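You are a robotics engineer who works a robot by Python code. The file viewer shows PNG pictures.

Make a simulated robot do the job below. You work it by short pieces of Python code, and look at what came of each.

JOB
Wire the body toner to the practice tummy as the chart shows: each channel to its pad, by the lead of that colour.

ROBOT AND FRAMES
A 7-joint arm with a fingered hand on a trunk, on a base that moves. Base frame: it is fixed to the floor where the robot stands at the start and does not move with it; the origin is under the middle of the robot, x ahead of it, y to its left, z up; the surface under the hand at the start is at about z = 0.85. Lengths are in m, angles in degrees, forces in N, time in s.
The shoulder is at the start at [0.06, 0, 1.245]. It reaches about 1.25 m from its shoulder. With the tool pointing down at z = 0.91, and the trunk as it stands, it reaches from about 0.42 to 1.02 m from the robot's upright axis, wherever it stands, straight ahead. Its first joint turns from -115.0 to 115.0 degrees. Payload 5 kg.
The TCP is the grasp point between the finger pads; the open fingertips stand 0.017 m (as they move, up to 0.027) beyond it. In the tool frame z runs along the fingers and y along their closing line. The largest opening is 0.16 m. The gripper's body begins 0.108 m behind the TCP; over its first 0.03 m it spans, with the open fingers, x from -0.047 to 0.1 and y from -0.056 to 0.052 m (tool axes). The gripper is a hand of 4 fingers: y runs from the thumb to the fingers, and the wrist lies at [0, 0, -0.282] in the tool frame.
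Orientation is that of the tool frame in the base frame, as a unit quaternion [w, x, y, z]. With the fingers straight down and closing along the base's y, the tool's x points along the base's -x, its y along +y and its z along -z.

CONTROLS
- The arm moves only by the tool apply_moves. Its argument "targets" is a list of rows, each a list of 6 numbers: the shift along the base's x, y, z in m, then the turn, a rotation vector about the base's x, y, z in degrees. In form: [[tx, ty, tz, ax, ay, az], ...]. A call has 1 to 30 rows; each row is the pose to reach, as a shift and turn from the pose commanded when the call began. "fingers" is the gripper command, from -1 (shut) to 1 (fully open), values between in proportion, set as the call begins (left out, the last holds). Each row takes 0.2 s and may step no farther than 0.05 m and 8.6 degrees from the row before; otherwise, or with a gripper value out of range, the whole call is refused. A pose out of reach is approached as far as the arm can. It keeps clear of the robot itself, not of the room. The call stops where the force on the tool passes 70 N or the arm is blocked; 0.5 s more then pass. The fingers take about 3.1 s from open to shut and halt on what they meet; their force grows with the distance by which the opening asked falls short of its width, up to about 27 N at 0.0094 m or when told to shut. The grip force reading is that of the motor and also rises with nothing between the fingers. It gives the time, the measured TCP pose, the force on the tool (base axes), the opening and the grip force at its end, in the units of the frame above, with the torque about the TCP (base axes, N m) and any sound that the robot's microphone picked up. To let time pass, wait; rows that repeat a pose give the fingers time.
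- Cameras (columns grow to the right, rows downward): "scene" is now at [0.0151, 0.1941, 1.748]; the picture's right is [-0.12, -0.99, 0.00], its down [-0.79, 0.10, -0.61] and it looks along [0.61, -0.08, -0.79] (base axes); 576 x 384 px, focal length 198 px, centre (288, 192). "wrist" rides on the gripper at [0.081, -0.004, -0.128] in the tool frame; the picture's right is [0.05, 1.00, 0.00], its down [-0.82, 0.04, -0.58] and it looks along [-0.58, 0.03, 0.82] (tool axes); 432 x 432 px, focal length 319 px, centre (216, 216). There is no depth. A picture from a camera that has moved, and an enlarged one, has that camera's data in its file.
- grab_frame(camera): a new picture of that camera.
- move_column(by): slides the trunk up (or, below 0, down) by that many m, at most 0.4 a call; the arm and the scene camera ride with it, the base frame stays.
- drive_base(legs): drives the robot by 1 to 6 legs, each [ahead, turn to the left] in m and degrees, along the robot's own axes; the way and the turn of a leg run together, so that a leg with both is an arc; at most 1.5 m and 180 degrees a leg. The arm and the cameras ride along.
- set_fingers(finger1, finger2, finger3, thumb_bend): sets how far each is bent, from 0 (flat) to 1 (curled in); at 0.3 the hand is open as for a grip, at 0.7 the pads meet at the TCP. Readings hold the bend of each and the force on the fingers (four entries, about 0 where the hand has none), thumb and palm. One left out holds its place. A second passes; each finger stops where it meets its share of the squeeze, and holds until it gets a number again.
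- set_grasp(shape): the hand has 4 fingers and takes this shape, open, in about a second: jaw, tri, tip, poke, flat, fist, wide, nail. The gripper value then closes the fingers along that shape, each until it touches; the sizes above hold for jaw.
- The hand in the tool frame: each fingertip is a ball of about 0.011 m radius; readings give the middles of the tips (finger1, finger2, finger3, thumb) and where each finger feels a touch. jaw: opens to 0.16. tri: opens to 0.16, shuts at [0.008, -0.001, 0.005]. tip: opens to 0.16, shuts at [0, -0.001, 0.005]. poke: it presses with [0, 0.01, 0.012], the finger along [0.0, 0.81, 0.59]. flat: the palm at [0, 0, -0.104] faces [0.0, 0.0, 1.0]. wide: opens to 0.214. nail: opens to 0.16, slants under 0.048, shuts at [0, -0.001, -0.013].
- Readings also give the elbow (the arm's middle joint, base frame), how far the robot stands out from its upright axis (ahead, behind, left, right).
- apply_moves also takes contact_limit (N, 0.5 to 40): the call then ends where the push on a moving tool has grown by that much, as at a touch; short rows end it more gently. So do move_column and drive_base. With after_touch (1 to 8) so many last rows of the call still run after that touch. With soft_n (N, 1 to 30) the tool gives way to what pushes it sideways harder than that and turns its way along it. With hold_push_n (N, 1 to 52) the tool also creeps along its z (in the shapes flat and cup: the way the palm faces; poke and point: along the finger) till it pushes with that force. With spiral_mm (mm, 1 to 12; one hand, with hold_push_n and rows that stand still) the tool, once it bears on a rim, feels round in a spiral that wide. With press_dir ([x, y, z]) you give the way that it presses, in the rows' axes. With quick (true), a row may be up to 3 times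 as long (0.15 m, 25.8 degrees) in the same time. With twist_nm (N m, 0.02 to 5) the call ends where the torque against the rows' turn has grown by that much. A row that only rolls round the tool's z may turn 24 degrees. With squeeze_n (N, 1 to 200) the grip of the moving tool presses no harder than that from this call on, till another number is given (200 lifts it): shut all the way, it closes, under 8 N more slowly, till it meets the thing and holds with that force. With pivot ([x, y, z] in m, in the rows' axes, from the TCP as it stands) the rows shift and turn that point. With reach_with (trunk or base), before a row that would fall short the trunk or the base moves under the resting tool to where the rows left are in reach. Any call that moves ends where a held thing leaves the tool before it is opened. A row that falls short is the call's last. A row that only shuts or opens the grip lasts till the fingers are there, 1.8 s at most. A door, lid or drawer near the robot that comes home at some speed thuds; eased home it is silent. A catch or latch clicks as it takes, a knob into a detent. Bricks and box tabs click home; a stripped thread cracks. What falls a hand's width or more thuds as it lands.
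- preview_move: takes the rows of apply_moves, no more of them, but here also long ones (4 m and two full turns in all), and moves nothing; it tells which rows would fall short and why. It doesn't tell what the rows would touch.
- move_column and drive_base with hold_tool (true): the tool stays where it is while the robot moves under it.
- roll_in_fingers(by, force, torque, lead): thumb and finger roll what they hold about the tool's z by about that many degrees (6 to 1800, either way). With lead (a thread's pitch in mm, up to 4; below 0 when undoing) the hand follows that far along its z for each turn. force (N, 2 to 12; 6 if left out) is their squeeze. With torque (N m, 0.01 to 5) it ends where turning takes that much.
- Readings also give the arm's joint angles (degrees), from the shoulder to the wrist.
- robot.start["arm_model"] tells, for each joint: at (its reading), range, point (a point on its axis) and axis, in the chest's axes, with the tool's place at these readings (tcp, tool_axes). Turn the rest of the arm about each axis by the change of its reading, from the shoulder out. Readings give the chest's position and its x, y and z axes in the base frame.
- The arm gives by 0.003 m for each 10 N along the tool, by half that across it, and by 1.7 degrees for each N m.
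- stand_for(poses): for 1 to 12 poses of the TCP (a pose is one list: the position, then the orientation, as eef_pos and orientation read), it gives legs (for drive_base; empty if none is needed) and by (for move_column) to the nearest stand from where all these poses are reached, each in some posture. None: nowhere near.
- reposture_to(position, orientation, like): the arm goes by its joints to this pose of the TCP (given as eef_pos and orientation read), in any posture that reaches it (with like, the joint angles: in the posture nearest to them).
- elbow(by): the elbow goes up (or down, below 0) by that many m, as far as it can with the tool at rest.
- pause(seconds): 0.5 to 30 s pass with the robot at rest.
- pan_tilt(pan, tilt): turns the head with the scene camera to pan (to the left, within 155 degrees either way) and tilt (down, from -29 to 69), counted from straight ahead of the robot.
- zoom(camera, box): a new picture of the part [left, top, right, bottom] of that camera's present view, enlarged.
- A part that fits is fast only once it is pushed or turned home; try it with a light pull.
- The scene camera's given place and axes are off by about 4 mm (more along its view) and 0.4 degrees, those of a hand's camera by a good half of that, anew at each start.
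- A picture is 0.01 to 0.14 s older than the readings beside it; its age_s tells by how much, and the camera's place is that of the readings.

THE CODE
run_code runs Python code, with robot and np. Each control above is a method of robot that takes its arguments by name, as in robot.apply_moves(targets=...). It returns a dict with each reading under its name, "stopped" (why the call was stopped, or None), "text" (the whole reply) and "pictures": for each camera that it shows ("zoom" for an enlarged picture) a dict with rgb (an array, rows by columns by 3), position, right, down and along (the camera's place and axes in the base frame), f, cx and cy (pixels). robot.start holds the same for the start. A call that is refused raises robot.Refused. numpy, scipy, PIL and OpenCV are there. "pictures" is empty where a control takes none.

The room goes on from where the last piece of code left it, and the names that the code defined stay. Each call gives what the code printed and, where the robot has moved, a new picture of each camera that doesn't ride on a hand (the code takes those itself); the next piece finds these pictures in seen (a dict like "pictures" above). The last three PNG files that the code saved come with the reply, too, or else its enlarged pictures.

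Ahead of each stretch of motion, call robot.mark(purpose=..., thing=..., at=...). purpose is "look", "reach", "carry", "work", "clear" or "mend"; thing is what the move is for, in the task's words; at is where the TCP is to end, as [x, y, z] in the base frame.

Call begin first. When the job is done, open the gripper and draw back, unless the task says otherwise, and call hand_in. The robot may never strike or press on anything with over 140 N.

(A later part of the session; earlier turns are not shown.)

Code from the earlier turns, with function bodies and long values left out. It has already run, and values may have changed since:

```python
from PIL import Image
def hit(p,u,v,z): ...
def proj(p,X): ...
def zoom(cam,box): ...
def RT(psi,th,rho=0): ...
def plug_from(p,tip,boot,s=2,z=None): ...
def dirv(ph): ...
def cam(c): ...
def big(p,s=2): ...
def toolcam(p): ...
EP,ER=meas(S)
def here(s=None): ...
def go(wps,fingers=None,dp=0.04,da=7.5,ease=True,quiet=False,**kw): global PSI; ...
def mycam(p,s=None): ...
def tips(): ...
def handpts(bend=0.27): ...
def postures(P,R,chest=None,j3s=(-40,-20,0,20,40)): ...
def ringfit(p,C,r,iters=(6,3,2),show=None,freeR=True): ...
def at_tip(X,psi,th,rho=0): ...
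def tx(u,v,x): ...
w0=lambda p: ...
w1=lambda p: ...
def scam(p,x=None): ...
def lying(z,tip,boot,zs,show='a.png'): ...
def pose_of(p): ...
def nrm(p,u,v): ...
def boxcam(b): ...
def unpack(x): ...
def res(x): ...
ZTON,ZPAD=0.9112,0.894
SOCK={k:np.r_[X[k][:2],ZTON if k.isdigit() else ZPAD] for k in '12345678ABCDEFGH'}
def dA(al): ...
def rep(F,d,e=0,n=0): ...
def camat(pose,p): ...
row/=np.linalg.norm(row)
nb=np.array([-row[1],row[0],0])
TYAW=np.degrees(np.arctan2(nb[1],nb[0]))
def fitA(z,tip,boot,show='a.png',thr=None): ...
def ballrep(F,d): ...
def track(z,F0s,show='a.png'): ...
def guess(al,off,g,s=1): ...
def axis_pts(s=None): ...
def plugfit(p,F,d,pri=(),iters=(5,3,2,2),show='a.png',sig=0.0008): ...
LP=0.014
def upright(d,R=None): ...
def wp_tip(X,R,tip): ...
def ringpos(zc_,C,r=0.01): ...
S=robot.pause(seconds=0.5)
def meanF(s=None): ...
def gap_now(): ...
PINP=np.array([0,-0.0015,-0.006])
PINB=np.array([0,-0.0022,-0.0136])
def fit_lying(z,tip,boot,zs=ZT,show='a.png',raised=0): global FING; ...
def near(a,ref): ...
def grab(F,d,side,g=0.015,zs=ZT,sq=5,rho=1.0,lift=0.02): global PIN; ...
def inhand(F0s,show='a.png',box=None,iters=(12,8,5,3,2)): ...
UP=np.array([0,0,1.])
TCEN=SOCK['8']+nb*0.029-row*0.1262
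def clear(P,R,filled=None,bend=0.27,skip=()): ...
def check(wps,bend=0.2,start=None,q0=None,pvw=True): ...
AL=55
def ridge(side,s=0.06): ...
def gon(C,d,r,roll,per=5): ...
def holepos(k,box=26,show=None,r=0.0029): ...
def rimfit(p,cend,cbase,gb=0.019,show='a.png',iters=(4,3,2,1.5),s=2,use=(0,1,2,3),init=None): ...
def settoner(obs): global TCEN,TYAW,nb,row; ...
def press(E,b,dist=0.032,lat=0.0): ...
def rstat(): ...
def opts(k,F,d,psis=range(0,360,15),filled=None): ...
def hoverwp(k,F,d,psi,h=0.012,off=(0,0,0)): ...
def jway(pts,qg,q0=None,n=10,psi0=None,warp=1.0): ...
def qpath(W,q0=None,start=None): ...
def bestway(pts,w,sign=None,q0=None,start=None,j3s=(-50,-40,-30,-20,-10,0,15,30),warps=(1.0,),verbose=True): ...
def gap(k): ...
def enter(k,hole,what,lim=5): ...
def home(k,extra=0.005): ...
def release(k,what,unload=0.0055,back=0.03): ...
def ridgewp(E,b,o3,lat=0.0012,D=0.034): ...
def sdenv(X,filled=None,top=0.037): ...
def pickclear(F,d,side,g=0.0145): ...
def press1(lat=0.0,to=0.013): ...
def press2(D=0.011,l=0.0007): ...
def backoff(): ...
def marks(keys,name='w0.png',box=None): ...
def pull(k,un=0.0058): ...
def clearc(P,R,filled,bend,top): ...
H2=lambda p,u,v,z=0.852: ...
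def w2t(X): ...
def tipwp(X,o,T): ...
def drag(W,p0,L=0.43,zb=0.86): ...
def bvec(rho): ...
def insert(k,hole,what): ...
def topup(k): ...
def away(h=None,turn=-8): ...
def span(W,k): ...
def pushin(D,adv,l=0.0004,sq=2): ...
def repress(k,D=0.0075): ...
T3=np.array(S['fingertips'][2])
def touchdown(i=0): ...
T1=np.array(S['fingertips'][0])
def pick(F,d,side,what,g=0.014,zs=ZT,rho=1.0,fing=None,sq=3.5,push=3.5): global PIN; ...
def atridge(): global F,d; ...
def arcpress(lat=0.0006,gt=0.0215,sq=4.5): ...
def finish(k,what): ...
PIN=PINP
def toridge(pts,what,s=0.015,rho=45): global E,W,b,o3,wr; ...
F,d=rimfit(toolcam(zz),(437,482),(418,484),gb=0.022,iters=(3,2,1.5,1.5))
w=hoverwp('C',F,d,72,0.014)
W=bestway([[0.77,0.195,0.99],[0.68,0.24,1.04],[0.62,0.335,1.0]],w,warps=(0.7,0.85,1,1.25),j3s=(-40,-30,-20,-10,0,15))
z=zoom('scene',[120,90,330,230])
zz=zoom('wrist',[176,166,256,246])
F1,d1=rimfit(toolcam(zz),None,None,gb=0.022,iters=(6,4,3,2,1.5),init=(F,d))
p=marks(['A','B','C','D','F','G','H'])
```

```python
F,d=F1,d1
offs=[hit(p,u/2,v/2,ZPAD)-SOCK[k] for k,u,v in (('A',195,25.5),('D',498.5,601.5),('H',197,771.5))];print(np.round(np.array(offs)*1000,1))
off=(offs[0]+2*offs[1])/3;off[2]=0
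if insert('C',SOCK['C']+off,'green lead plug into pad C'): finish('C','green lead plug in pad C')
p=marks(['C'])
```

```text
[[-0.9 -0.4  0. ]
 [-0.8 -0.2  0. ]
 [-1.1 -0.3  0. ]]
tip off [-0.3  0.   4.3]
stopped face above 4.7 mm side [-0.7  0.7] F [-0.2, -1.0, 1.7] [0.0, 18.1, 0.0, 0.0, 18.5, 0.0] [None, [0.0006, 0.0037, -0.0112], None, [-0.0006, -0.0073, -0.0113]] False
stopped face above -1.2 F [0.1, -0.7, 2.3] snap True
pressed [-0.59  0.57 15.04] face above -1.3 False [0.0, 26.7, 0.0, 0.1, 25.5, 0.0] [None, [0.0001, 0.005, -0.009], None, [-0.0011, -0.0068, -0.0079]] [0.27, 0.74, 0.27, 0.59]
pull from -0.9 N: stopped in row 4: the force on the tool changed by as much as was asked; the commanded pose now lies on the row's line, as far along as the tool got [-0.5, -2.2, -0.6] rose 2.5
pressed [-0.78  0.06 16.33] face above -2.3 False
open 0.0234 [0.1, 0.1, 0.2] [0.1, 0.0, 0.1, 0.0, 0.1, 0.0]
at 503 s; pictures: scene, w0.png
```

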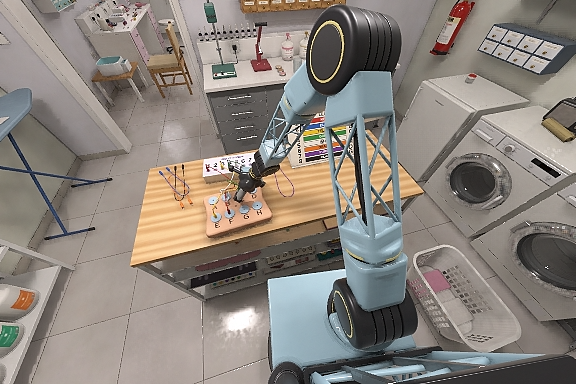

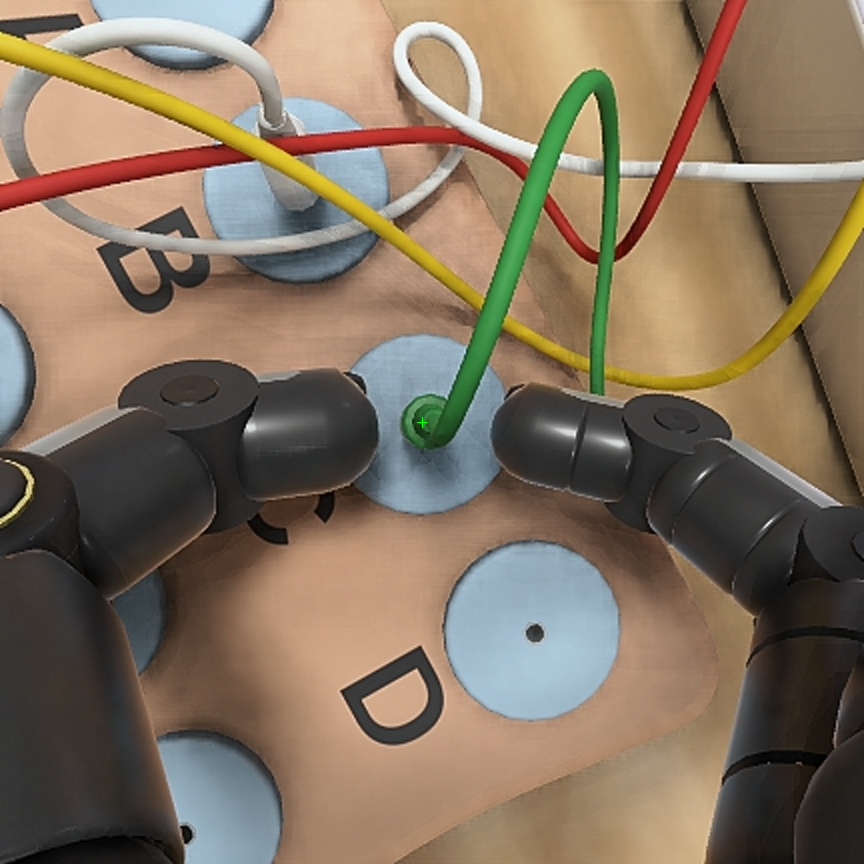

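```python
z1=scam(zoom('scene',[250,140,330,210])); Image.fromarray(big(z1)).save('s1.png')
z2=scam(zoom('scene',[140,150,220,220])); Image.fromarray(big(z2)).save('s2.png')
z3=scam(zoom('scene',[190,150,290,240])); Image.fromarray(big(z3)).save('s3.png')
print(z1['rgb'].shape, S['joint angles'], S['chest position'])
```

```text
(384, 576, 3) [-4.8, 34.7, 20.4, 122.5, -88.9, -14.1, 128.7] [0.0008, 0.0016, 1.1427]
at 503 s; pictures: s1.png, s2.png, s3.png
```

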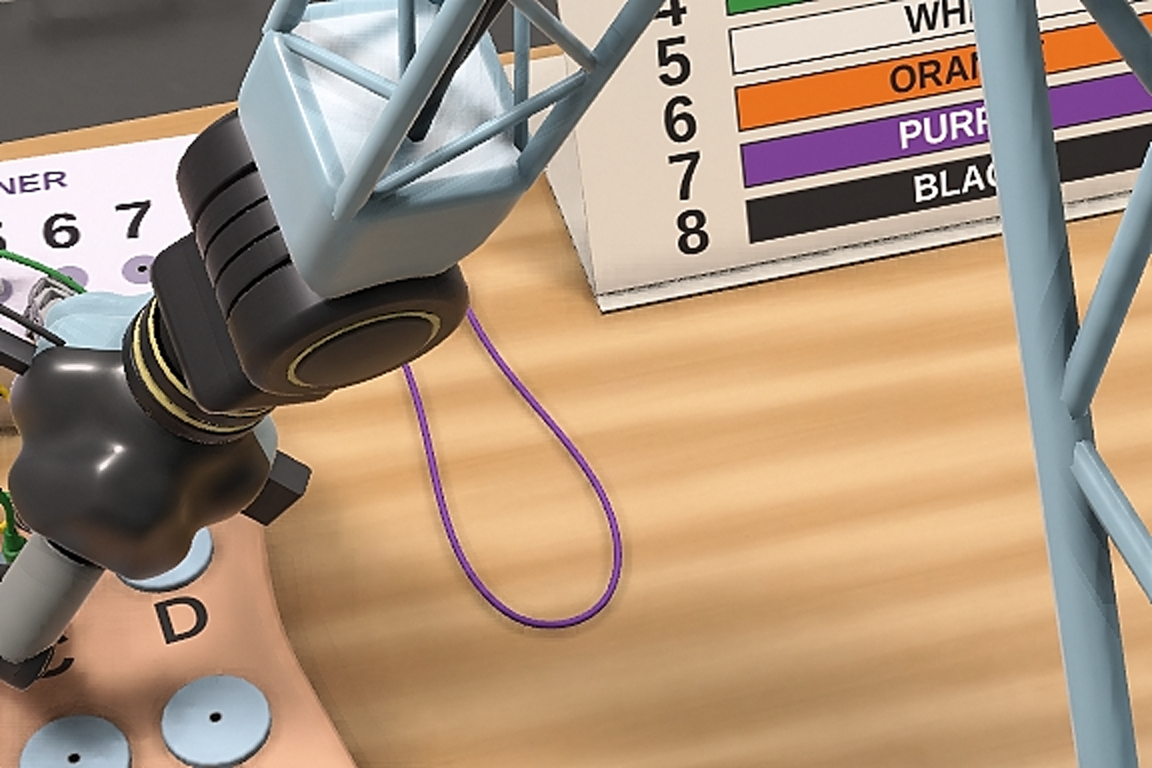

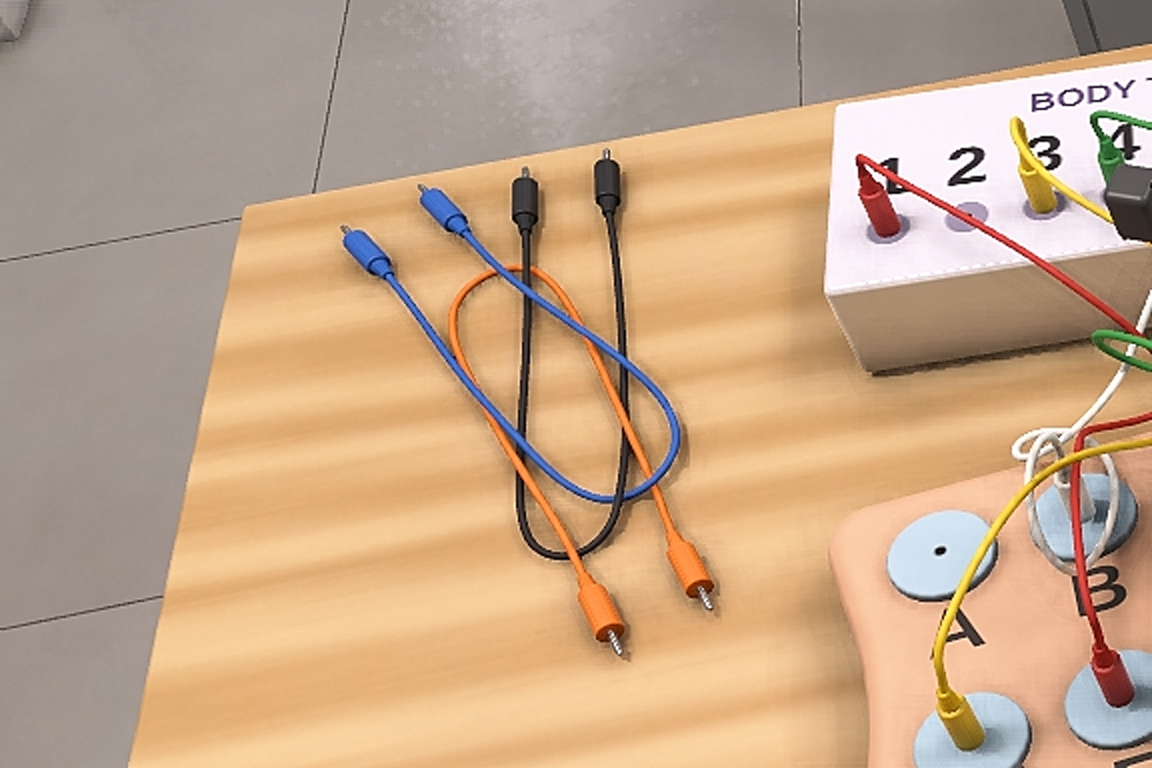

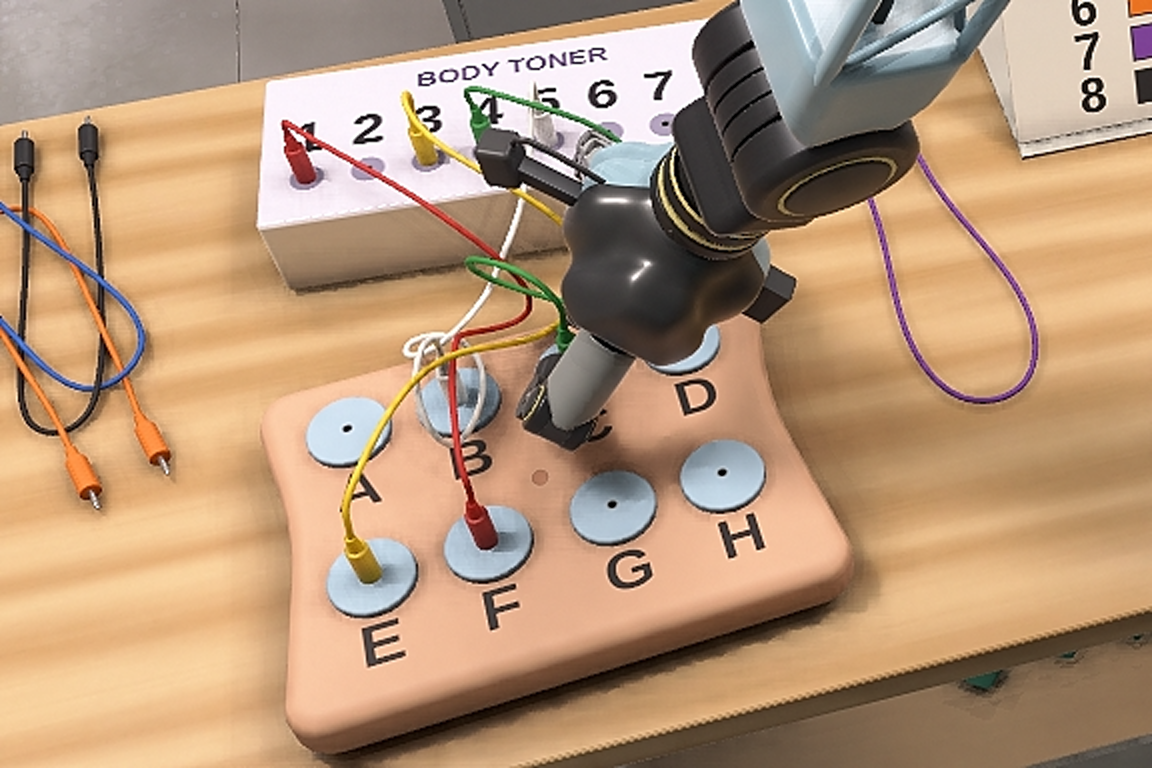

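```python
print('TCEN',TCEN,'nb',nb,'row',row,'sock1 rel',(SOCK['1']-np.r_[TCEN[:2],ZTON])@nb,(SOCK['1']-np.r_[TCEN[:2],ZTON])@row)
def allclear(P,R,filled,bend=0.27,top=0.037):
    H,nm=handpts(bend);X=P+H[:,:3]@R.T;tipz=(np.abs(H[:,1])<0.045)&(H[:,2]>-0.025)&(np.abs(H[:,0])<0.01);o=[]
    for k,v in sdenv(X,filled,top).items():
        v=v-H[:,3]
        if k in('toner','tummy','table'): v=np.where(tipz,v+0.012,v)
        i=v.argmin()
        if v[i]<0.035: o.append('%s/%s %d'%(nm[i],k,v[i]*1000))
    return ', '.join(o)
SH=np.array([0.06,0,1.1427])
print('right ridge')
for s_ in (0.015,0.04):
  for rho in (45,50,55):
    E_,_,o_=ridge(-1,s_);b_=bvec(rho);R=RT(o_[0],o_[1],rho);P=E_+b_*0.008-R@PINB
    print(s_,rho,allclear(P,R,['6','7'],top=0.055),'reach %.3f'%np.linalg.norm(P-R[:,2]*0.282-SH))
print('front edge, B grip')
TC=np.r_[TCEN[:2],ZTON]
for t_ in (0.135,0.125):
  for rho in (45,50,55,60):
    E_=TC-nb*0.065-row*t_;b_=-nb*np.sin(np.radians(rho))+UP*np.cos(np.radians(rho));R=RT(TYAW+90,-AL,rho);P=E_+b_*0.008-R@PINB
    print(t_,rho,E_,allclear(P,R,['1','2','3','A'],top=0.055),'reach %.3f'%np.linalg.norm(P-R[:,2]*0.282-SH),[np.round(q).astype(int).tolist() for q in postures(P,R,j3s=(0,))])
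print('left edge, A grip')
for s_ in (-0.03,0.0,0.03,0.06):
  for rho in (45,55):
    E_,_,o_=ridge(1,s_);b_=-row*np.sin(np.radians(rho))+UP*np.cos(np.radians(rho));R=RT(o_[0],o_[1],rho);P=E_+b_*0.008-R@PINB
    print(s_,rho,allclear(P,R,['1','2','3','A'],top=0.055),'reach %.3f'%np.linalg.norm(P-R[:,2]*0.282-SH))
```

```text
TCEN [0.8126 0.3853 0.9112] nb [0.9965 0.0839 0.    ] row [ 0.0839 -0.9965  0.    ] sock1 rel -0.02899999999999997 -0.1263231187326309
right ridge
0.015 45 th/table 28, th/toner 18, cam/tummy 16, f1/plug6 2, f1/plug7 -6 reach 0.563
0.015 50 th/table 22, th/toner 18, cam/tummy 16, f1/plug6 7, f1/plug7 -5 reach 0.564
0.015 55 th/table 17, th/toner 17, cam/tummy 16, f1/plug6 13, f1/plug7 -1 reach 0.566
0.04 45 th/table 28, th/toner 18, cam/tummy 19, f1/plug6 16, f1/plug7 -8 reach 0.587
0.04 50 th/table 22, th/toner 18, cam/tummy 19, f1/plug6 22, f1/plug7 -2 reach 0.589
0.04 55 th/table 17, th/toner 17, cam/tummy 18, f1/plug6 28, f1/plug7 2 reach 0.591
front edge, B grip
0.135 45 [0.7365 0.5143 0.9112] th/table 28, th/toner 19, f2/plug1 2, f3/plug2 23 reach 0.914 [[-53, 74, 0, 48, -58, 94, 89], [-53, 74, 0, 48, 122, -94, -91]]
0.135 50 [0.7365 0.5143 0.9112] th/table 22, th/toner 18, f2/plug1 5, f3/plug2 24 reach 0.909 [[-53, 74, 0, 50, -61, 94, 94], [-53, 74, 0, 50, 119, -94, -86]]
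0.135 55 [0.7365 0.5143 0.9112] th/table 17, th/toner 18, f2/plug1 8, f3/plug2 26 reach 0.905 [[-54, 74, 0, 51, -63, 94, 100], [-54, 74, 0, 51, 117, -94, -80]]
0.135 60 [0.7365 0.5143 0.9112] th/table 12, th/toner 17, f2/plug1 10, f3/plug2 30 reach 0.902 [[-54, 74, 0, 52, -66, 94, 105], [-54, 74, 0, 52, 114, -94, -75]]
0.125 45 [0.7373 0.5044 0.9112] th/table 28, th/toner 19, f2/plug1 0, f3/plug2 20 reach 0.906 [[-53, 73, 0, 51, -58, 93, 90], [-53, 73, 0, 51, 122, -93, -90]]
0.125 50 [0.7373 0.5044 0.9112] th/table 22, th/toner 18, f2/plug1 2, f3/plug2 22 reach 0.901 [[-53, 73, 0, 52, -61, 93, 95], [-53, 73, 0, 52, 119, -93, -85]]
0.125 55 [0.7373 0.5044 0.9112] th/table 17, th/toner 18, f2/plug1 5, f3/plug2 25 reach 0.897 [[-53, 73, 0, 54, -64, 93, 101], [-53, 73, 0, 54, 116, -93, -79]]
0.125 60 [0.7373 0.5044 0.9112] th/table 12, th/toner 17, palm/tummy 30, f2/plug1 8, f2/plug2 28 reach 0.894 [[-54, 73, 0, 55, -66, 93, 106], [-54, 73, 0, 55, 114, -93, -74]]
left edge, A grip
-0.03 45 th/table 28, th/toner 19, palm/tummy 34, f2/plug1 17, f1/plug2 19, f3/plug3 19 reach 0.783
-0.03 55 th/table 17, th/toner 17, palm/tummy 30, f2/plug1 19, f3/plug2 21, f3/plug3 26 reach 0.801
0.0 45 th/table 28, th/toner 19, f2/plug1 -7, f3/plug2 3, f3/plug3 -1 reach 0.803
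0.0 55 th/table 17, th/toner 17, f2/plug1 -1, f3/plug2 1, f3/plug3 11 reach 0.820
0.03 45 th/table 28, th/toner 19, f2/plug1 -5, f3/plug2 -13, f3/plug3 11 reach 0.823
0.03 55 th/table 17, th/toner 17, f2/plug1 4, f3/plug2 0, f3/plug3 22 reach 0.840
0.06 45 th/table 28, th/toner 19, f3/plug1 -10, f3/plug2 3, f3/plug3 30 reach 0.844
0.06 55 th/table 17, th/toner 17, f3/plug1 -5, f3/plug2 14 reach 0.860
at 503 s; pictures: none, as the robot has not moved
```

```python
C=np.array([H2(z1,u,v) for u,v in [(405,365),(430,460),(445,520),(480,590),(550,625),(600,605),(618,550),(600,490),(540,405),(470,312)]]);print(C[:,:2].round(3))
print(np.cumsum(np.linalg.norm(np.diff(C,axis=0),axis=1)).round(3))
print(S['fingertips'],T1,T3)
import matplotlib
```

```text
[[0.768 0.171]
 [0.703 0.164]
 [0.665 0.161]
 [0.621 0.149]
 [0.597 0.119]
 [0.605 0.095]
 [0.636 0.082]
 [0.674 0.085]
 [0.732 0.107]
 [0.8   0.134]]
[0.065 0.103 0.149 0.187 0.213 0.246 0.284 0.346 0.42 ]
[[0.0301, 0.1232, -0.0134], [-0.0001, 0.0213, -0.0118], [-0.0299, 0.1234, -0.0144], [0.0003, -0.0237, -0.0134]] [ 0.0301  0.1247 -0.015 ] [-0.0304  0.1257 -0.0144]
Traceback (most recent call last):
  File "code215", line 4, in <module>
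    import matplotlib
ModuleNotFoundError: No module named 'matplotlib'
at 503 s; pictures: none, as the robot has not moved
```

```python
def tract(p0,path,L):
    p=np.array(p0,float);path=np.array(path,float)
    for a,b_ in zip(path[:-1],path[1:]):
        for f in np.linspace(0,1,40):
            x=a+(b_-a)*f;v=x-p;n=np.linalg.norm(v)
            if n>L:p=p+v*(1-L/n)
    v=p-path[-1];return p.round(3),round(np.degrees(np.arctan2(v[1],v[0])))
path=[(0.627,0.108),(0.54,-0.15)]
print(tract((0.82,0.187),path,0.275),tract((0.83,0.149),path,0.215))
PIN=PINP
o=[185,-10,-8]
w=tipwp([0.627,0.110,0.874],o,T1);print(np.round(w,3))
A_=away();print(np.round(A_,3))
Q,er=qpath(A_);q1=Q[-1]
W=A_+bestway([[0.645,0.20,1.02],[0.66,0.04,0.97]],w,sign=None,q0=q1,start=A_[-1],warps=(0.7,1.0))
print(np.round(W,3));print(check(W,bend=0.02))
```

```text
(array([0.706, 0.069]), 53) (array([0.67 , 0.021]), 53)
[  0.669  -0.012   0.888 185.    -10.     -8.   ]
[[ 0.615  0.337  0.933 71.676 35.34   3.078]
 [ 0.607  0.318  0.981 63.676 27.34   3.078]]
cost 245 aim [ -35   39  -40  120 -136  -24   48] warp 0.7 ends [ -25   35  -27  120 -156  -19   65] rows 18 max dq 7 psi 185
cost 248 aim [ -35   39  -40  120 -136  -24   48] warp 1.0 ends [ -25   35  -28  120 -155  -19   65] rows 18 max dq 7 psi 185
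cost 253 aim [ -27   36  -30  120 -151  -20   61] warp 0.7 ends [ -23   35  -26  120 -158  -19   68] rows 18 max dq 7 psi 185
[[  0.615   0.337   0.933  71.676  35.34    3.078]
 [  0.607   0.318   0.981  63.676  27.34    3.078]
 [  0.621   0.282   1.001  87.113  21.47   16.523]
 [  0.634   0.247   1.014 102.077  14.46   22.654]
 [  0.643   0.21    1.02  115.569   6.677  25.277]
 [  0.649   0.172   1.018 127.726  -0.752  24.872]
 [  0.652   0.131   1.01  138.225  -6.944  22.087]
 [  0.655   0.091   0.996 147.471 -11.479  17.628]
 [  0.658   0.055   0.98  156.143 -14.275  12.13 ]
 [  0.662   0.028   0.96  164.962 -15.31    5.999]
 [  0.665   0.005   0.928 174.364 -13.888  -1.074]
 [  0.669  -0.012   0.888 185.    -10.     -8.   ]]
clear min (0.0131, 'f1/table') at row 21 of 21 end (0.0131, 'f1/table') | q end [ -22   34  -24  120 -163  -19   71] max dq 33.0 ik err 0.0001 elbow [0.36 0.1  1.53]
[  0.669  -0.012   0.888 185.    -10.     -8.   ] 21 rows: every row is in reach
True
at 503 s; pictures: scene
```

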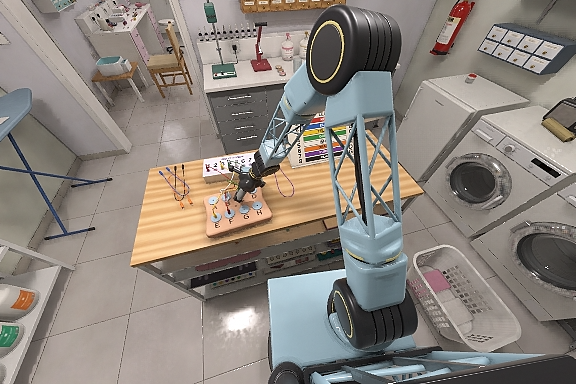

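```python
A_=away(turn=4);Q,er=qpath(A_);q1=Q[-1];print(np.round(q1))
for sg in (1,-1):
    Wx=A_+bestway([[0.645,0.20,1.02],[0.66,0.04,0.97]],w,sign=sg,q0=q1,start=A_[-1],warps=(0.7,1.0))
    Wd=[tipwp([0.627-0.087*f,0.11-0.26*f,0.861],[185+35*f,-10,-8],T1) for f in (0.33,0.66,1)]
    Wh=[[0.68,-0.12,0.93,226,-4,-3],[0.706,0.069,0.895,233,0,1]]
    Q,er=qpath(Wx+Wd+Wh);print(sg,er);print(np.round(Q[::3]).astype(int),np.round(Q[-1]))
    if sg==1: Wp=Wx
    else: Wn=Wx
```

```text
[ -41.   26.  -24.  121. -113.  -33.  158.]
cost 461 aim [ 22  36  30 120 -57  29 -44] warp 1.0 ends [ -34   39  -39  120 -137  -23   49] rows 19 max dq 12 psi 185
cost 465 aim [ 10  33  15 120 -43  23 -55] warp 1.0 ends [ -34   39  -40  120 -136  -24   48] rows 19 max dq 13 psi 185
cost 498 aim [ 10  33  15 120 -43  23 -55] warp 0.7 ends [ -34   39  -39  120 -136  -23   48] rows 19 max dq 14 psi 185
1 5.195960720022965e-05
[[  -5   35   20  122  -89  -14  129]
 [ -59   30  -48  123 -102  -43  144]
 [ -58   26  -49  128  -92  -34  112]
 [ -58   24  -52  131  -88  -27   85]
 [ -59   26  -55  132  -86  -22   62]
 [ -57   31  -58  131  -94  -20   49]
 [ -53   38  -58  127 -108  -23   43]
 [ -44   46  -54  120 -118  -32   33]
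 [ -24   42  -44  121 -113  -28   -3]
 [  -9   41  -40  117 -117  -33  -29]
 [ -25   41  -48  112 -132  -44   -7]
 [ -35   44  -48  108 -135  -48    3]] [ -39.   47.  -46.  105. -135.  -49.    7.]
cost 233 aim [ -35   39  -40  120 -136  -24   48] warp 1.0 ends [ -24   35  -27  120 -156  -19   66] rows 17 max dq 7 psi 185
cost 237 aim [ -35   39  -40  120 -136  -24   48] warp 0.7 ends [ -24   35  -27  120 -157  -19   66] rows 17 max dq 7 psi 185
cost 240 aim [ -27   36  -30  120 -151  -20   61] warp 0.7 ends [ -23   35  -25  120 -159  -19   68] rows 17 max dq 7 psi 185
-1 5.208020365429511e-05
[[  -5   35   20  122  -89  -14  129]
 [ -60   31  -49  122 -105  -44  145]
 [ -56   27  -51  123 -108  -40  121]
 [ -51   27  -52  124 -113  -37   98]
 [ -45   29  -50  124 -117  -33   75]
 [ -40   34  -48  122 -123  -31   57]
 [ -39   41  -45  120 -130  -27   45]
 [ -15   37  -31  121 -128  -20   12]
 [   6   36  -21  118 -132  -24  -18]
 [ -13   35  -33  112 -145  -37    3]
 [ -24   38  -33  108 -149  -42   13]] [ -29.   42.  -31.  105. -148.  -43.   17.]
at 503 s; pictures: none, as the robot has not moved
```

```python
h=here();bk=-ER[:,2];A_=[list(h[:3]+bk*0.022)+list(h[3:])];Q,er=qpath(A_);q1=Q[-1];print(np.round(q1))
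for sg in (1,-1):
    Wx=A_+bestway([h[:3]+bk*0.06+[0,0,0.02],[0.64,0.20,1.02],[0.66,0.04,0.97]],w,sign=sg,q0=q1,start=A_[-1],warps=(1.0,1.4))
    Wd=[tipwp([0.627-0.087*f,0.11-0.26*f,0.861],[185+35*f,-10,-8],T1) for f in (0.33,0.66,1)]
    Wh=[[0.68,-0.12,0.93,226,-4,-3],[0.706,0.069,0.895,233,0,1]]
    Q,er=qpath(Wx+Wd+Wh);print(sg,er);print(np.round(Q[::3]).astype(int),np.round(Q[-1]))
    if sg==1: Wp=Wx
    else: Wn=Wx
print(np.round(Wn,3))
```

```text
[ -4.  32.  20. 124. -94. -15. 134.]
cost 540 aim [ 22  36  30 120 -57  29 -44] warp 1.4 ends [ -25   35  -28  120 -155  -19   65] rows 19 max dq 17 psi 185
cost 565 aim [ 22  36  30 120 -57  29 -44] warp 1.0 ends [ -25   35  -28  120 -155  -19   65] rows 19 max dq 17 psi 185
cost 573 aim [ 10  33  15 120 -43  23 -55] warp 1.4 ends [ 31  40  41 120 -66  35 -37] rows 19 max dq 22 psi 185
1 0.0001920092518958833
[[  -5   35   20  122  -89  -14  129]
 [  -2   22   21  129  -91  -12  120]
 [   0   17   18  131  -83   -6   91]
 [   1   16   15  132 -105    0   90]
 [ -26   18  -19  131 -125   -5   90]
 [ -32   24  -31  128 -140  -10   84]
 [ -29   31  -31  123 -150  -16   73]
 [ -15   35  -21  121 -156  -16   54]
 [  12   33   -5  120 -162  -15   26]
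 [  15   32   -5  116 -164  -24   13]
 [  -4   33  -15  110 -164  -36   21]
 [ -15   37  -16  106 -164  -39   27]] [ -18.   39.  -15.  105. -164.  -39.   29.]
cost 380 aim [ -27   36  -30  120 -151  -20   61] warp 1.0 ends [ -23   35  -25  120 -160  -19   69] rows 18 max dq 6 psi 185
cost 394 aim [ -27   36  -30  120 -151  -20   61] warp 1.4 ends [ -23   35  -25  120 -160  -19   69] rows 18 max dq 6 psi 185
cost 401 aim [ -35   39  -40  120 -136  -24   48] warp 1.0 ends [ -22   34  -23  120 -163  -19   71] rows 18 max dq 6 psi 185
-1 5.3308607058076074e-05
[[  -5   35   20  122  -89  -14  129]
 [  -4   25   20  126 -102  -14  128]
 [  -3   19   16  128 -116  -14  118]
 [  -1   17   10  128 -132  -15  108]
 [  -1   19    2  127 -149  -15   98]
 [  -9   25  -10  123 -160  -17   87]
 [ -22   34  -24  120 -163  -19   74]
 [   2   33  -10  121 -163  -14   41]
 [  24   34    1  118 -163  -18    9]
 [   1   32  -14  112 -163  -33   18]
 [ -12   35  -17  108 -164  -39   25]] [ -17.   39.  -15.  105. -164.  -39.   29.]
[[  0.615   0.338   0.93   71.676  35.34    3.078]
 [  0.607   0.323   0.975  83.769  31.565  14.581]
 [  0.612   0.294   0.997  94.98   25.35   22.49 ]
 [  0.626   0.25    1.013 105.738  17.306  27.842]
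 [  0.639   0.203   1.02  117.265   8.155  30.013]
 [  0.646   0.159   1.016 129.059  -0.594  28.709]
 [  0.652   0.112   1.004 139.83   -7.708  24.636]
 [  0.656   0.069   0.987 149.981 -12.66   18.518]
 [  0.661   0.035   0.966 160.384 -15.296  10.96 ]
 [  0.665   0.008   0.933 171.632 -14.604   1.829]
 [  0.669  -0.012   0.888 185.    -10.     -8.   ]]
at 503 s; pictures: none, as the robot has not moved
```

```python
W=Wn
if check(W,bend=0.02):
    robot.mark(purpose='reach',thing='purple lead (its loop)',at=[float(v) for v in w[:3]])
    go(W)
    if not S['stopped']:
        print(tips()[0]);touchdown()
z1=scam(zoom('scene',[240,140,330,230])); Image.fromarray(big(z1)).save('s1.png')
p=mycam(cam('wrist'));Image.fromarray(big(p)).save('w0.png')
```

```text
clear min (0.0131, 'f1/table') at row 18 of 18 end (0.0131, 'f1/table') | q end [ -23   35  -25  120 -160  -19   69] max dq 7.0 ik err 0.0001 elbow [0.36 0.11 1.53]
[  0.669  -0.012   0.888 185.    -10.     -8.   ] 18 rows: every row is in reach
t=507.1 pinch [ 0.6691 -0.0114  0.8882] ang [185.  -10.1  -8.1] F [-0.5, 0.1, 0.2] open 0.0229 grip 0.0 q [ -27   36  -30  120 -151  -20   61] stopped: None
[0.6276 0.1081 0.8726]
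tip [0.6261 0.1084 0.8601] [0.4, 0.0, 0.0, 0.1, 0.0, 0.0] True
at 509 s; pictures: scene, s1.png, w0.png
```

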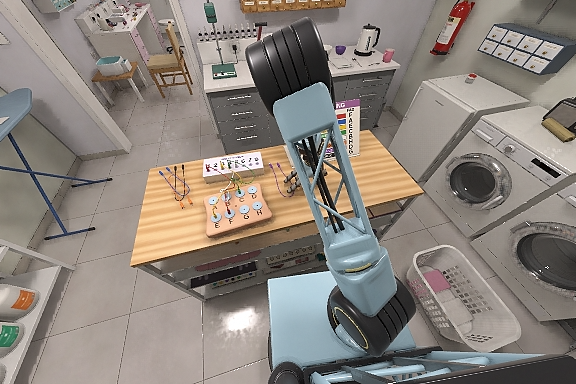

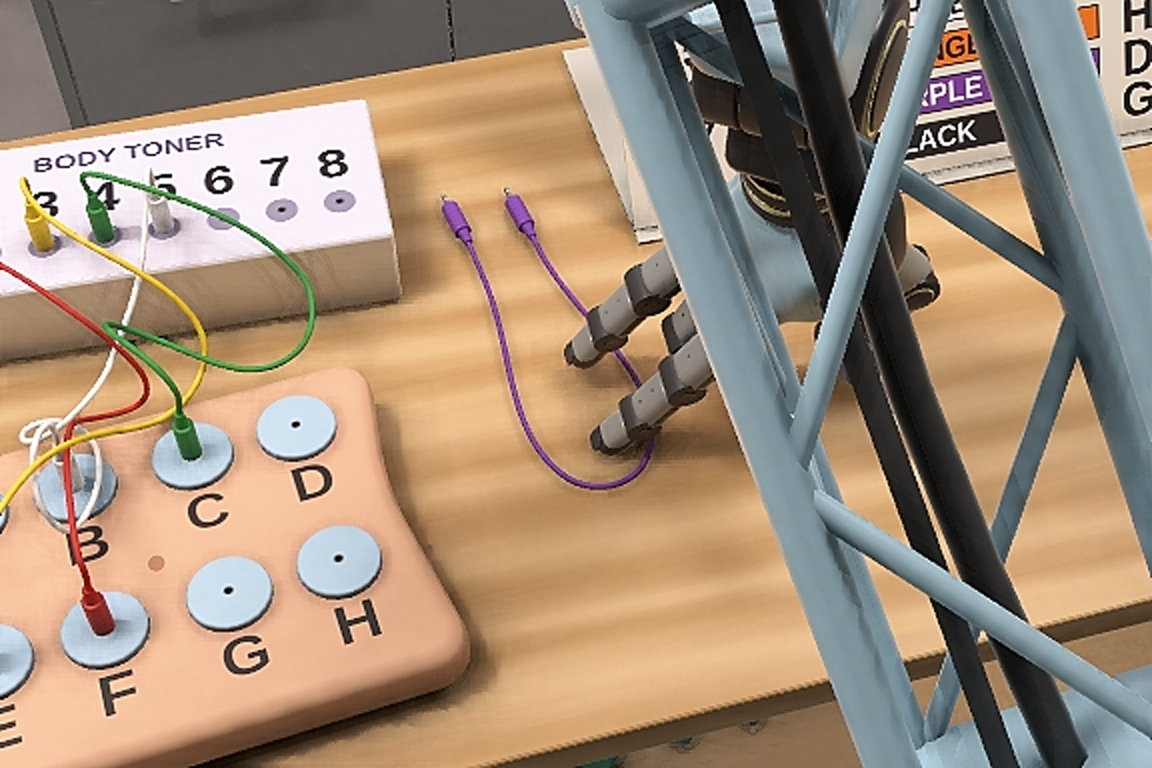

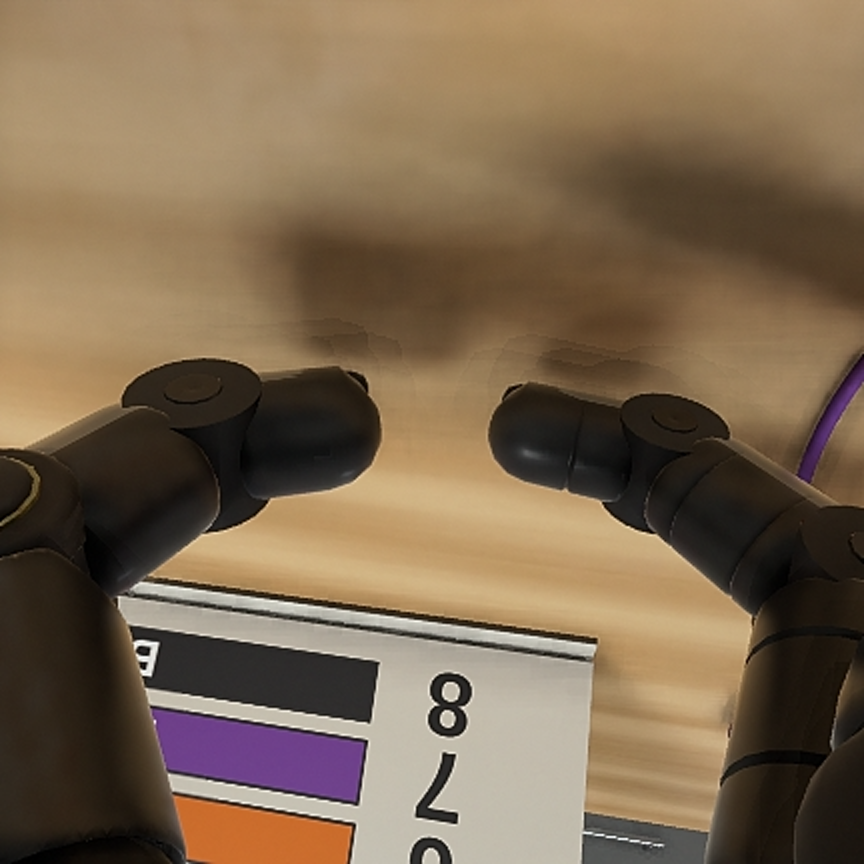

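```python
T1n=np.array(S['fingertips'][0]);X0=tips()[0];print(T1n,X0)
Wd=[tipwp([X0[0]-0.087*f,X0[1]-0.26*f,X0[2]+0.0002],[185+30*f,-10,-8],T1n) for f in (0.33,0.66,1)]
check(Wd,bend=0.02)
robot.mark(purpose='work',thing='slide the purple lead clear of the toner',at=[float(v) for v in Wd[-1][:3]])
go(Wd,dp=0.028);print(S['finger forces'],tips()[0])
z1=scam(zoom('scene',[260,140,360,230])); Image.fromarray(big(z1)).save('s1.png')
p=mycam(cam('wrist'));Image.fromarray(big(p)).save('w0.png')
```

```text
[ 0.0309  0.1231 -0.013 ] [0.6261 0.1084 0.8601]
clear min (0.0012, 'f1/table') at row 1 of 6 end (0.0013, 'f1/table') | q end [  17   34   -8  119 -149  -18    2] max dq 9.0 ik err 0.0000 elbow [ 0.36 -0.1   1.53]
[  0.636  -0.235   0.876 215.    -10.     -8.   ] 6 rows: every row is in reach
t=511.6 pinch [ 0.6363 -0.235   0.8755] ang [215.2  -9.9  -8.2] F [0.1, 0.2, 0.3] open 0.0229 grip 0.1 q [  13   34  -13  119 -141  -19   -5] stopped: None
[0.0, 0.1, 0.2, 0.2, 0.0, 0.0] [ 0.5383 -0.1501  0.8612]
at 512 s; pictures: scene, s1.png, w0.png
```

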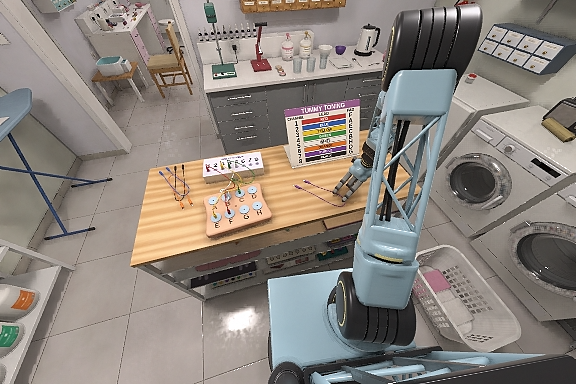

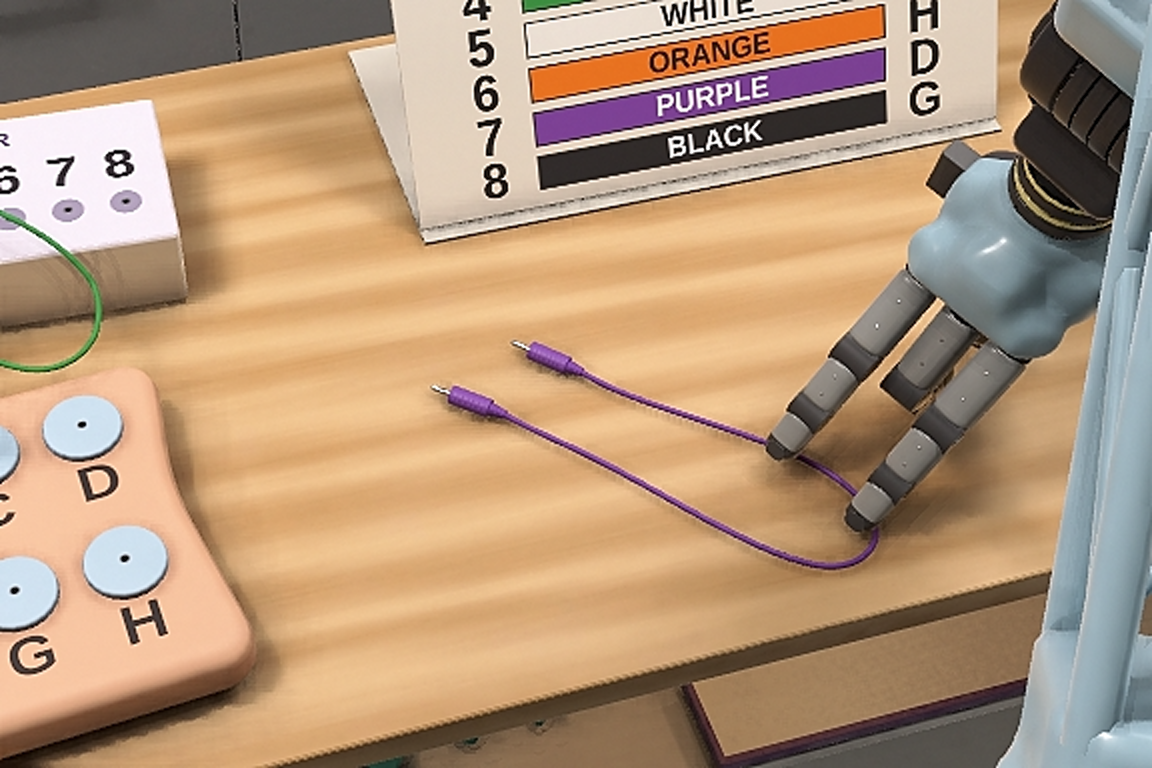

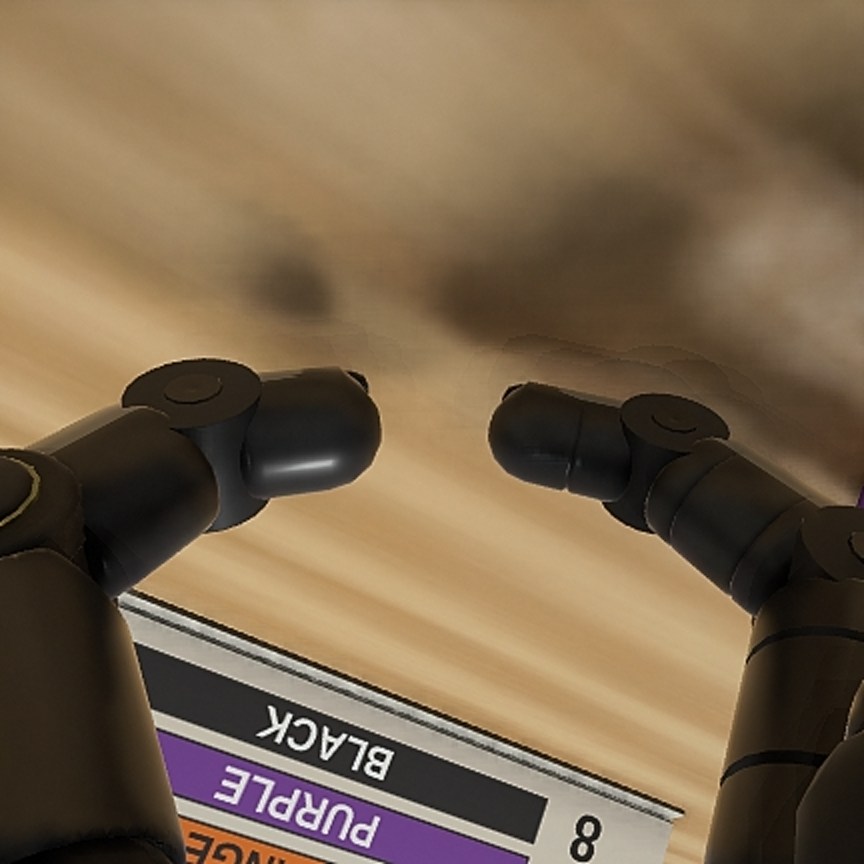

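```python
P1=plug_from(z1,(431,388),(506,413));P2=plug_from(z1,(512,343),(584,373));print(P1,P2)
for f_,ph,L in (P1,P2): print(pickclear(f_,dirv(ph),-1))
d_=dirv(P1[1]);v=P2[0]-P1[0];print('P2 rel P1: along %.3f lateral %.3f'%(v@d_,np.cross(d_,v)[2]))
```

```text
(array([0.6578, 0.0705, 0.856 ]), np.float64(58.976408668239515), np.float64(0.049167244381019985)) (array([0.6861, 0.0156, 0.856 ]), np.float64(52.96279931285764), np.float64(0.04976904512681125))
[(0.0544, 'f3/tummy'), (0.0701, 'f3/tummy')]
[(0.0804, 'th/chart'), (0.0804, 'th/chart')]
P2 rel P1: along -0.032 lateral -0.053
at 512 s; pictures: none, as the robot has not moved
```

```python
f_,ph,_=P1;G=f_-dirv(ph)*0.014;h=here()
W=[[h[0],h[1]+0.005,h[2]+0.025,217,-8,-6],[0.645,-0.08,0.935,228,-4,-2],[G[0],G[1],0.895,ph+180,0,1]]
if check(W,bend=0.02):
    robot.mark(purpose='reach',thing='purple lead plug',at=[float(G[0]),float(G[1]),0.855])
    go(W)
z=mycam(zoom('wrist',[136,96,296,256]));Image.fromarray(big(z)).save('w0.png')
print(proj(z,f_+dirv(ph)*LP)*2,proj(z,f_-dirv(ph)*0.036)*2)
```

```text
clear min (0.0404, 'f1/table') at row 1 of 9 end (0.045, 'f1/table') | q end [ -22   35  -21  114 -158  -35   18] max dq 5.0 ik err 0.0001 elbow [0.36 0.11 1.53]
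[  0.651   0.058   0.895 238.976   0.      1.   ] 9 rows: every row is in reach
t=514.2 pinch [0.6496 0.0586 0.8952] ang [238.8   0.1   1. ] F [0.3, 0.0, -0.2] open 0.0229 grip 0.3 q [ -32   38  -33  114 -146  -38    8] stopped: None
[402.1438 618.7341] [423.1345 177.8148]
at 514 s; pictures: scene, w0.png
```

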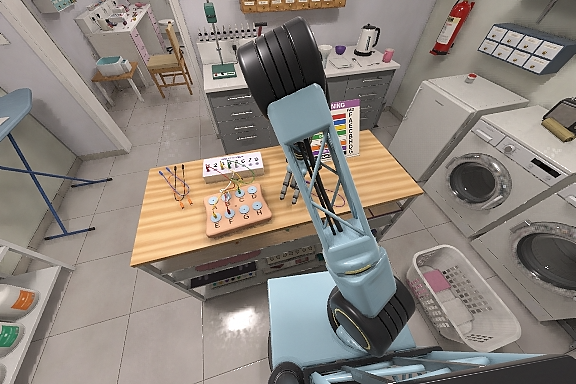

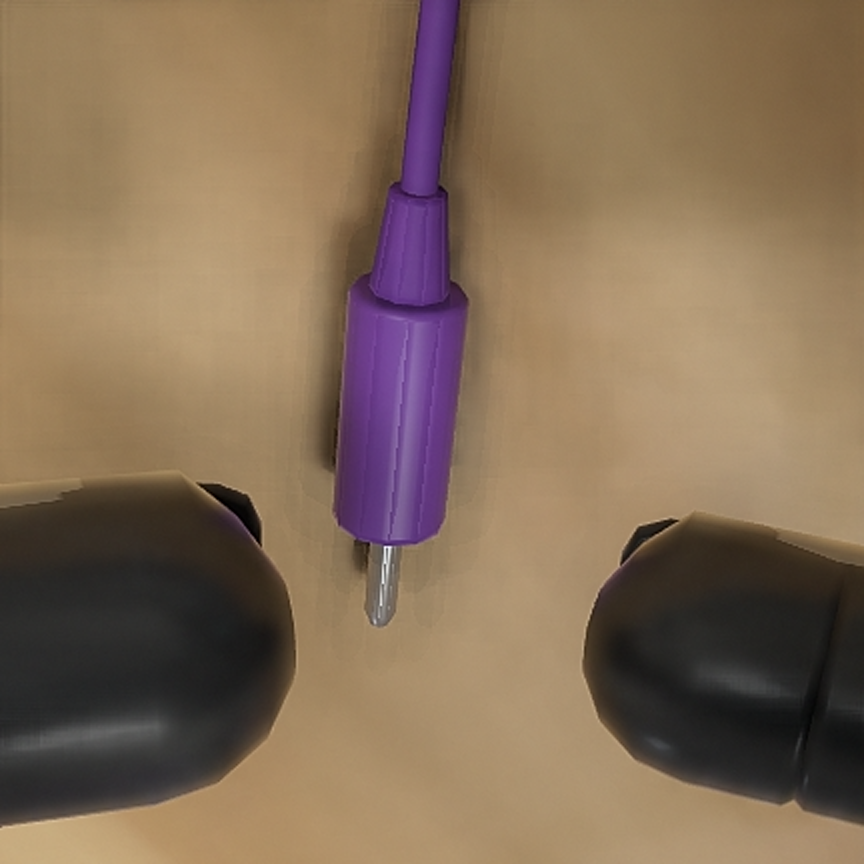

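```python
F,d,ph=fit_lying(z,(378,627),(421,190),show='b.png');print(pickclear(F,d,-1))
F,d=pick(F,d,-1,'purple lead plug',sq=6,push=5)
```

```text
picked [0.6601 0.0705 0.856 ] 56.1 L 0.0501 fit [0.6597 0.0698 0.857 ] 56.5 slope -1.4 e 0.20 n 217
[(0.0522, 'f3/tummy'), (0.0685, 'f3/tummy')]
down [0.654  0.0585 0.8549] [0.0, 0.0, 0.0, 0.0, 0.9, 0.0] [None, None, None, [0.0002, -0.0242, -0.0026]] True
shut 0.0058 [3.5, 4.4, 3.4, 0.0, 4.7, 0.0] [[0.0304, 0.1135, 0.0032], [-0.0004, 0.0035, -0.0108], [-0.0302, 0.1128, 0.0029], [-0.0001, -0.0085, -0.0098]]
0.0051 [0.1, 4.8, 0.0, 0.1, 5.0, 0.0] [None, [0.0, 0.0031, -0.0089], None, [-0.0001, -0.0071, -0.0105]]
face [-0.0137 -0.0025 -0.0078] alpha 0.1 skew -0.2 tip [-0.0277 -0.0026 -0.0078] err 0.22 n 156 axis z at x=0: -0.0078
   ball line: 13.8 mm behind the face, off axis 5.8 mm
at 521 s; pictures: scene, b.png, a.png
```

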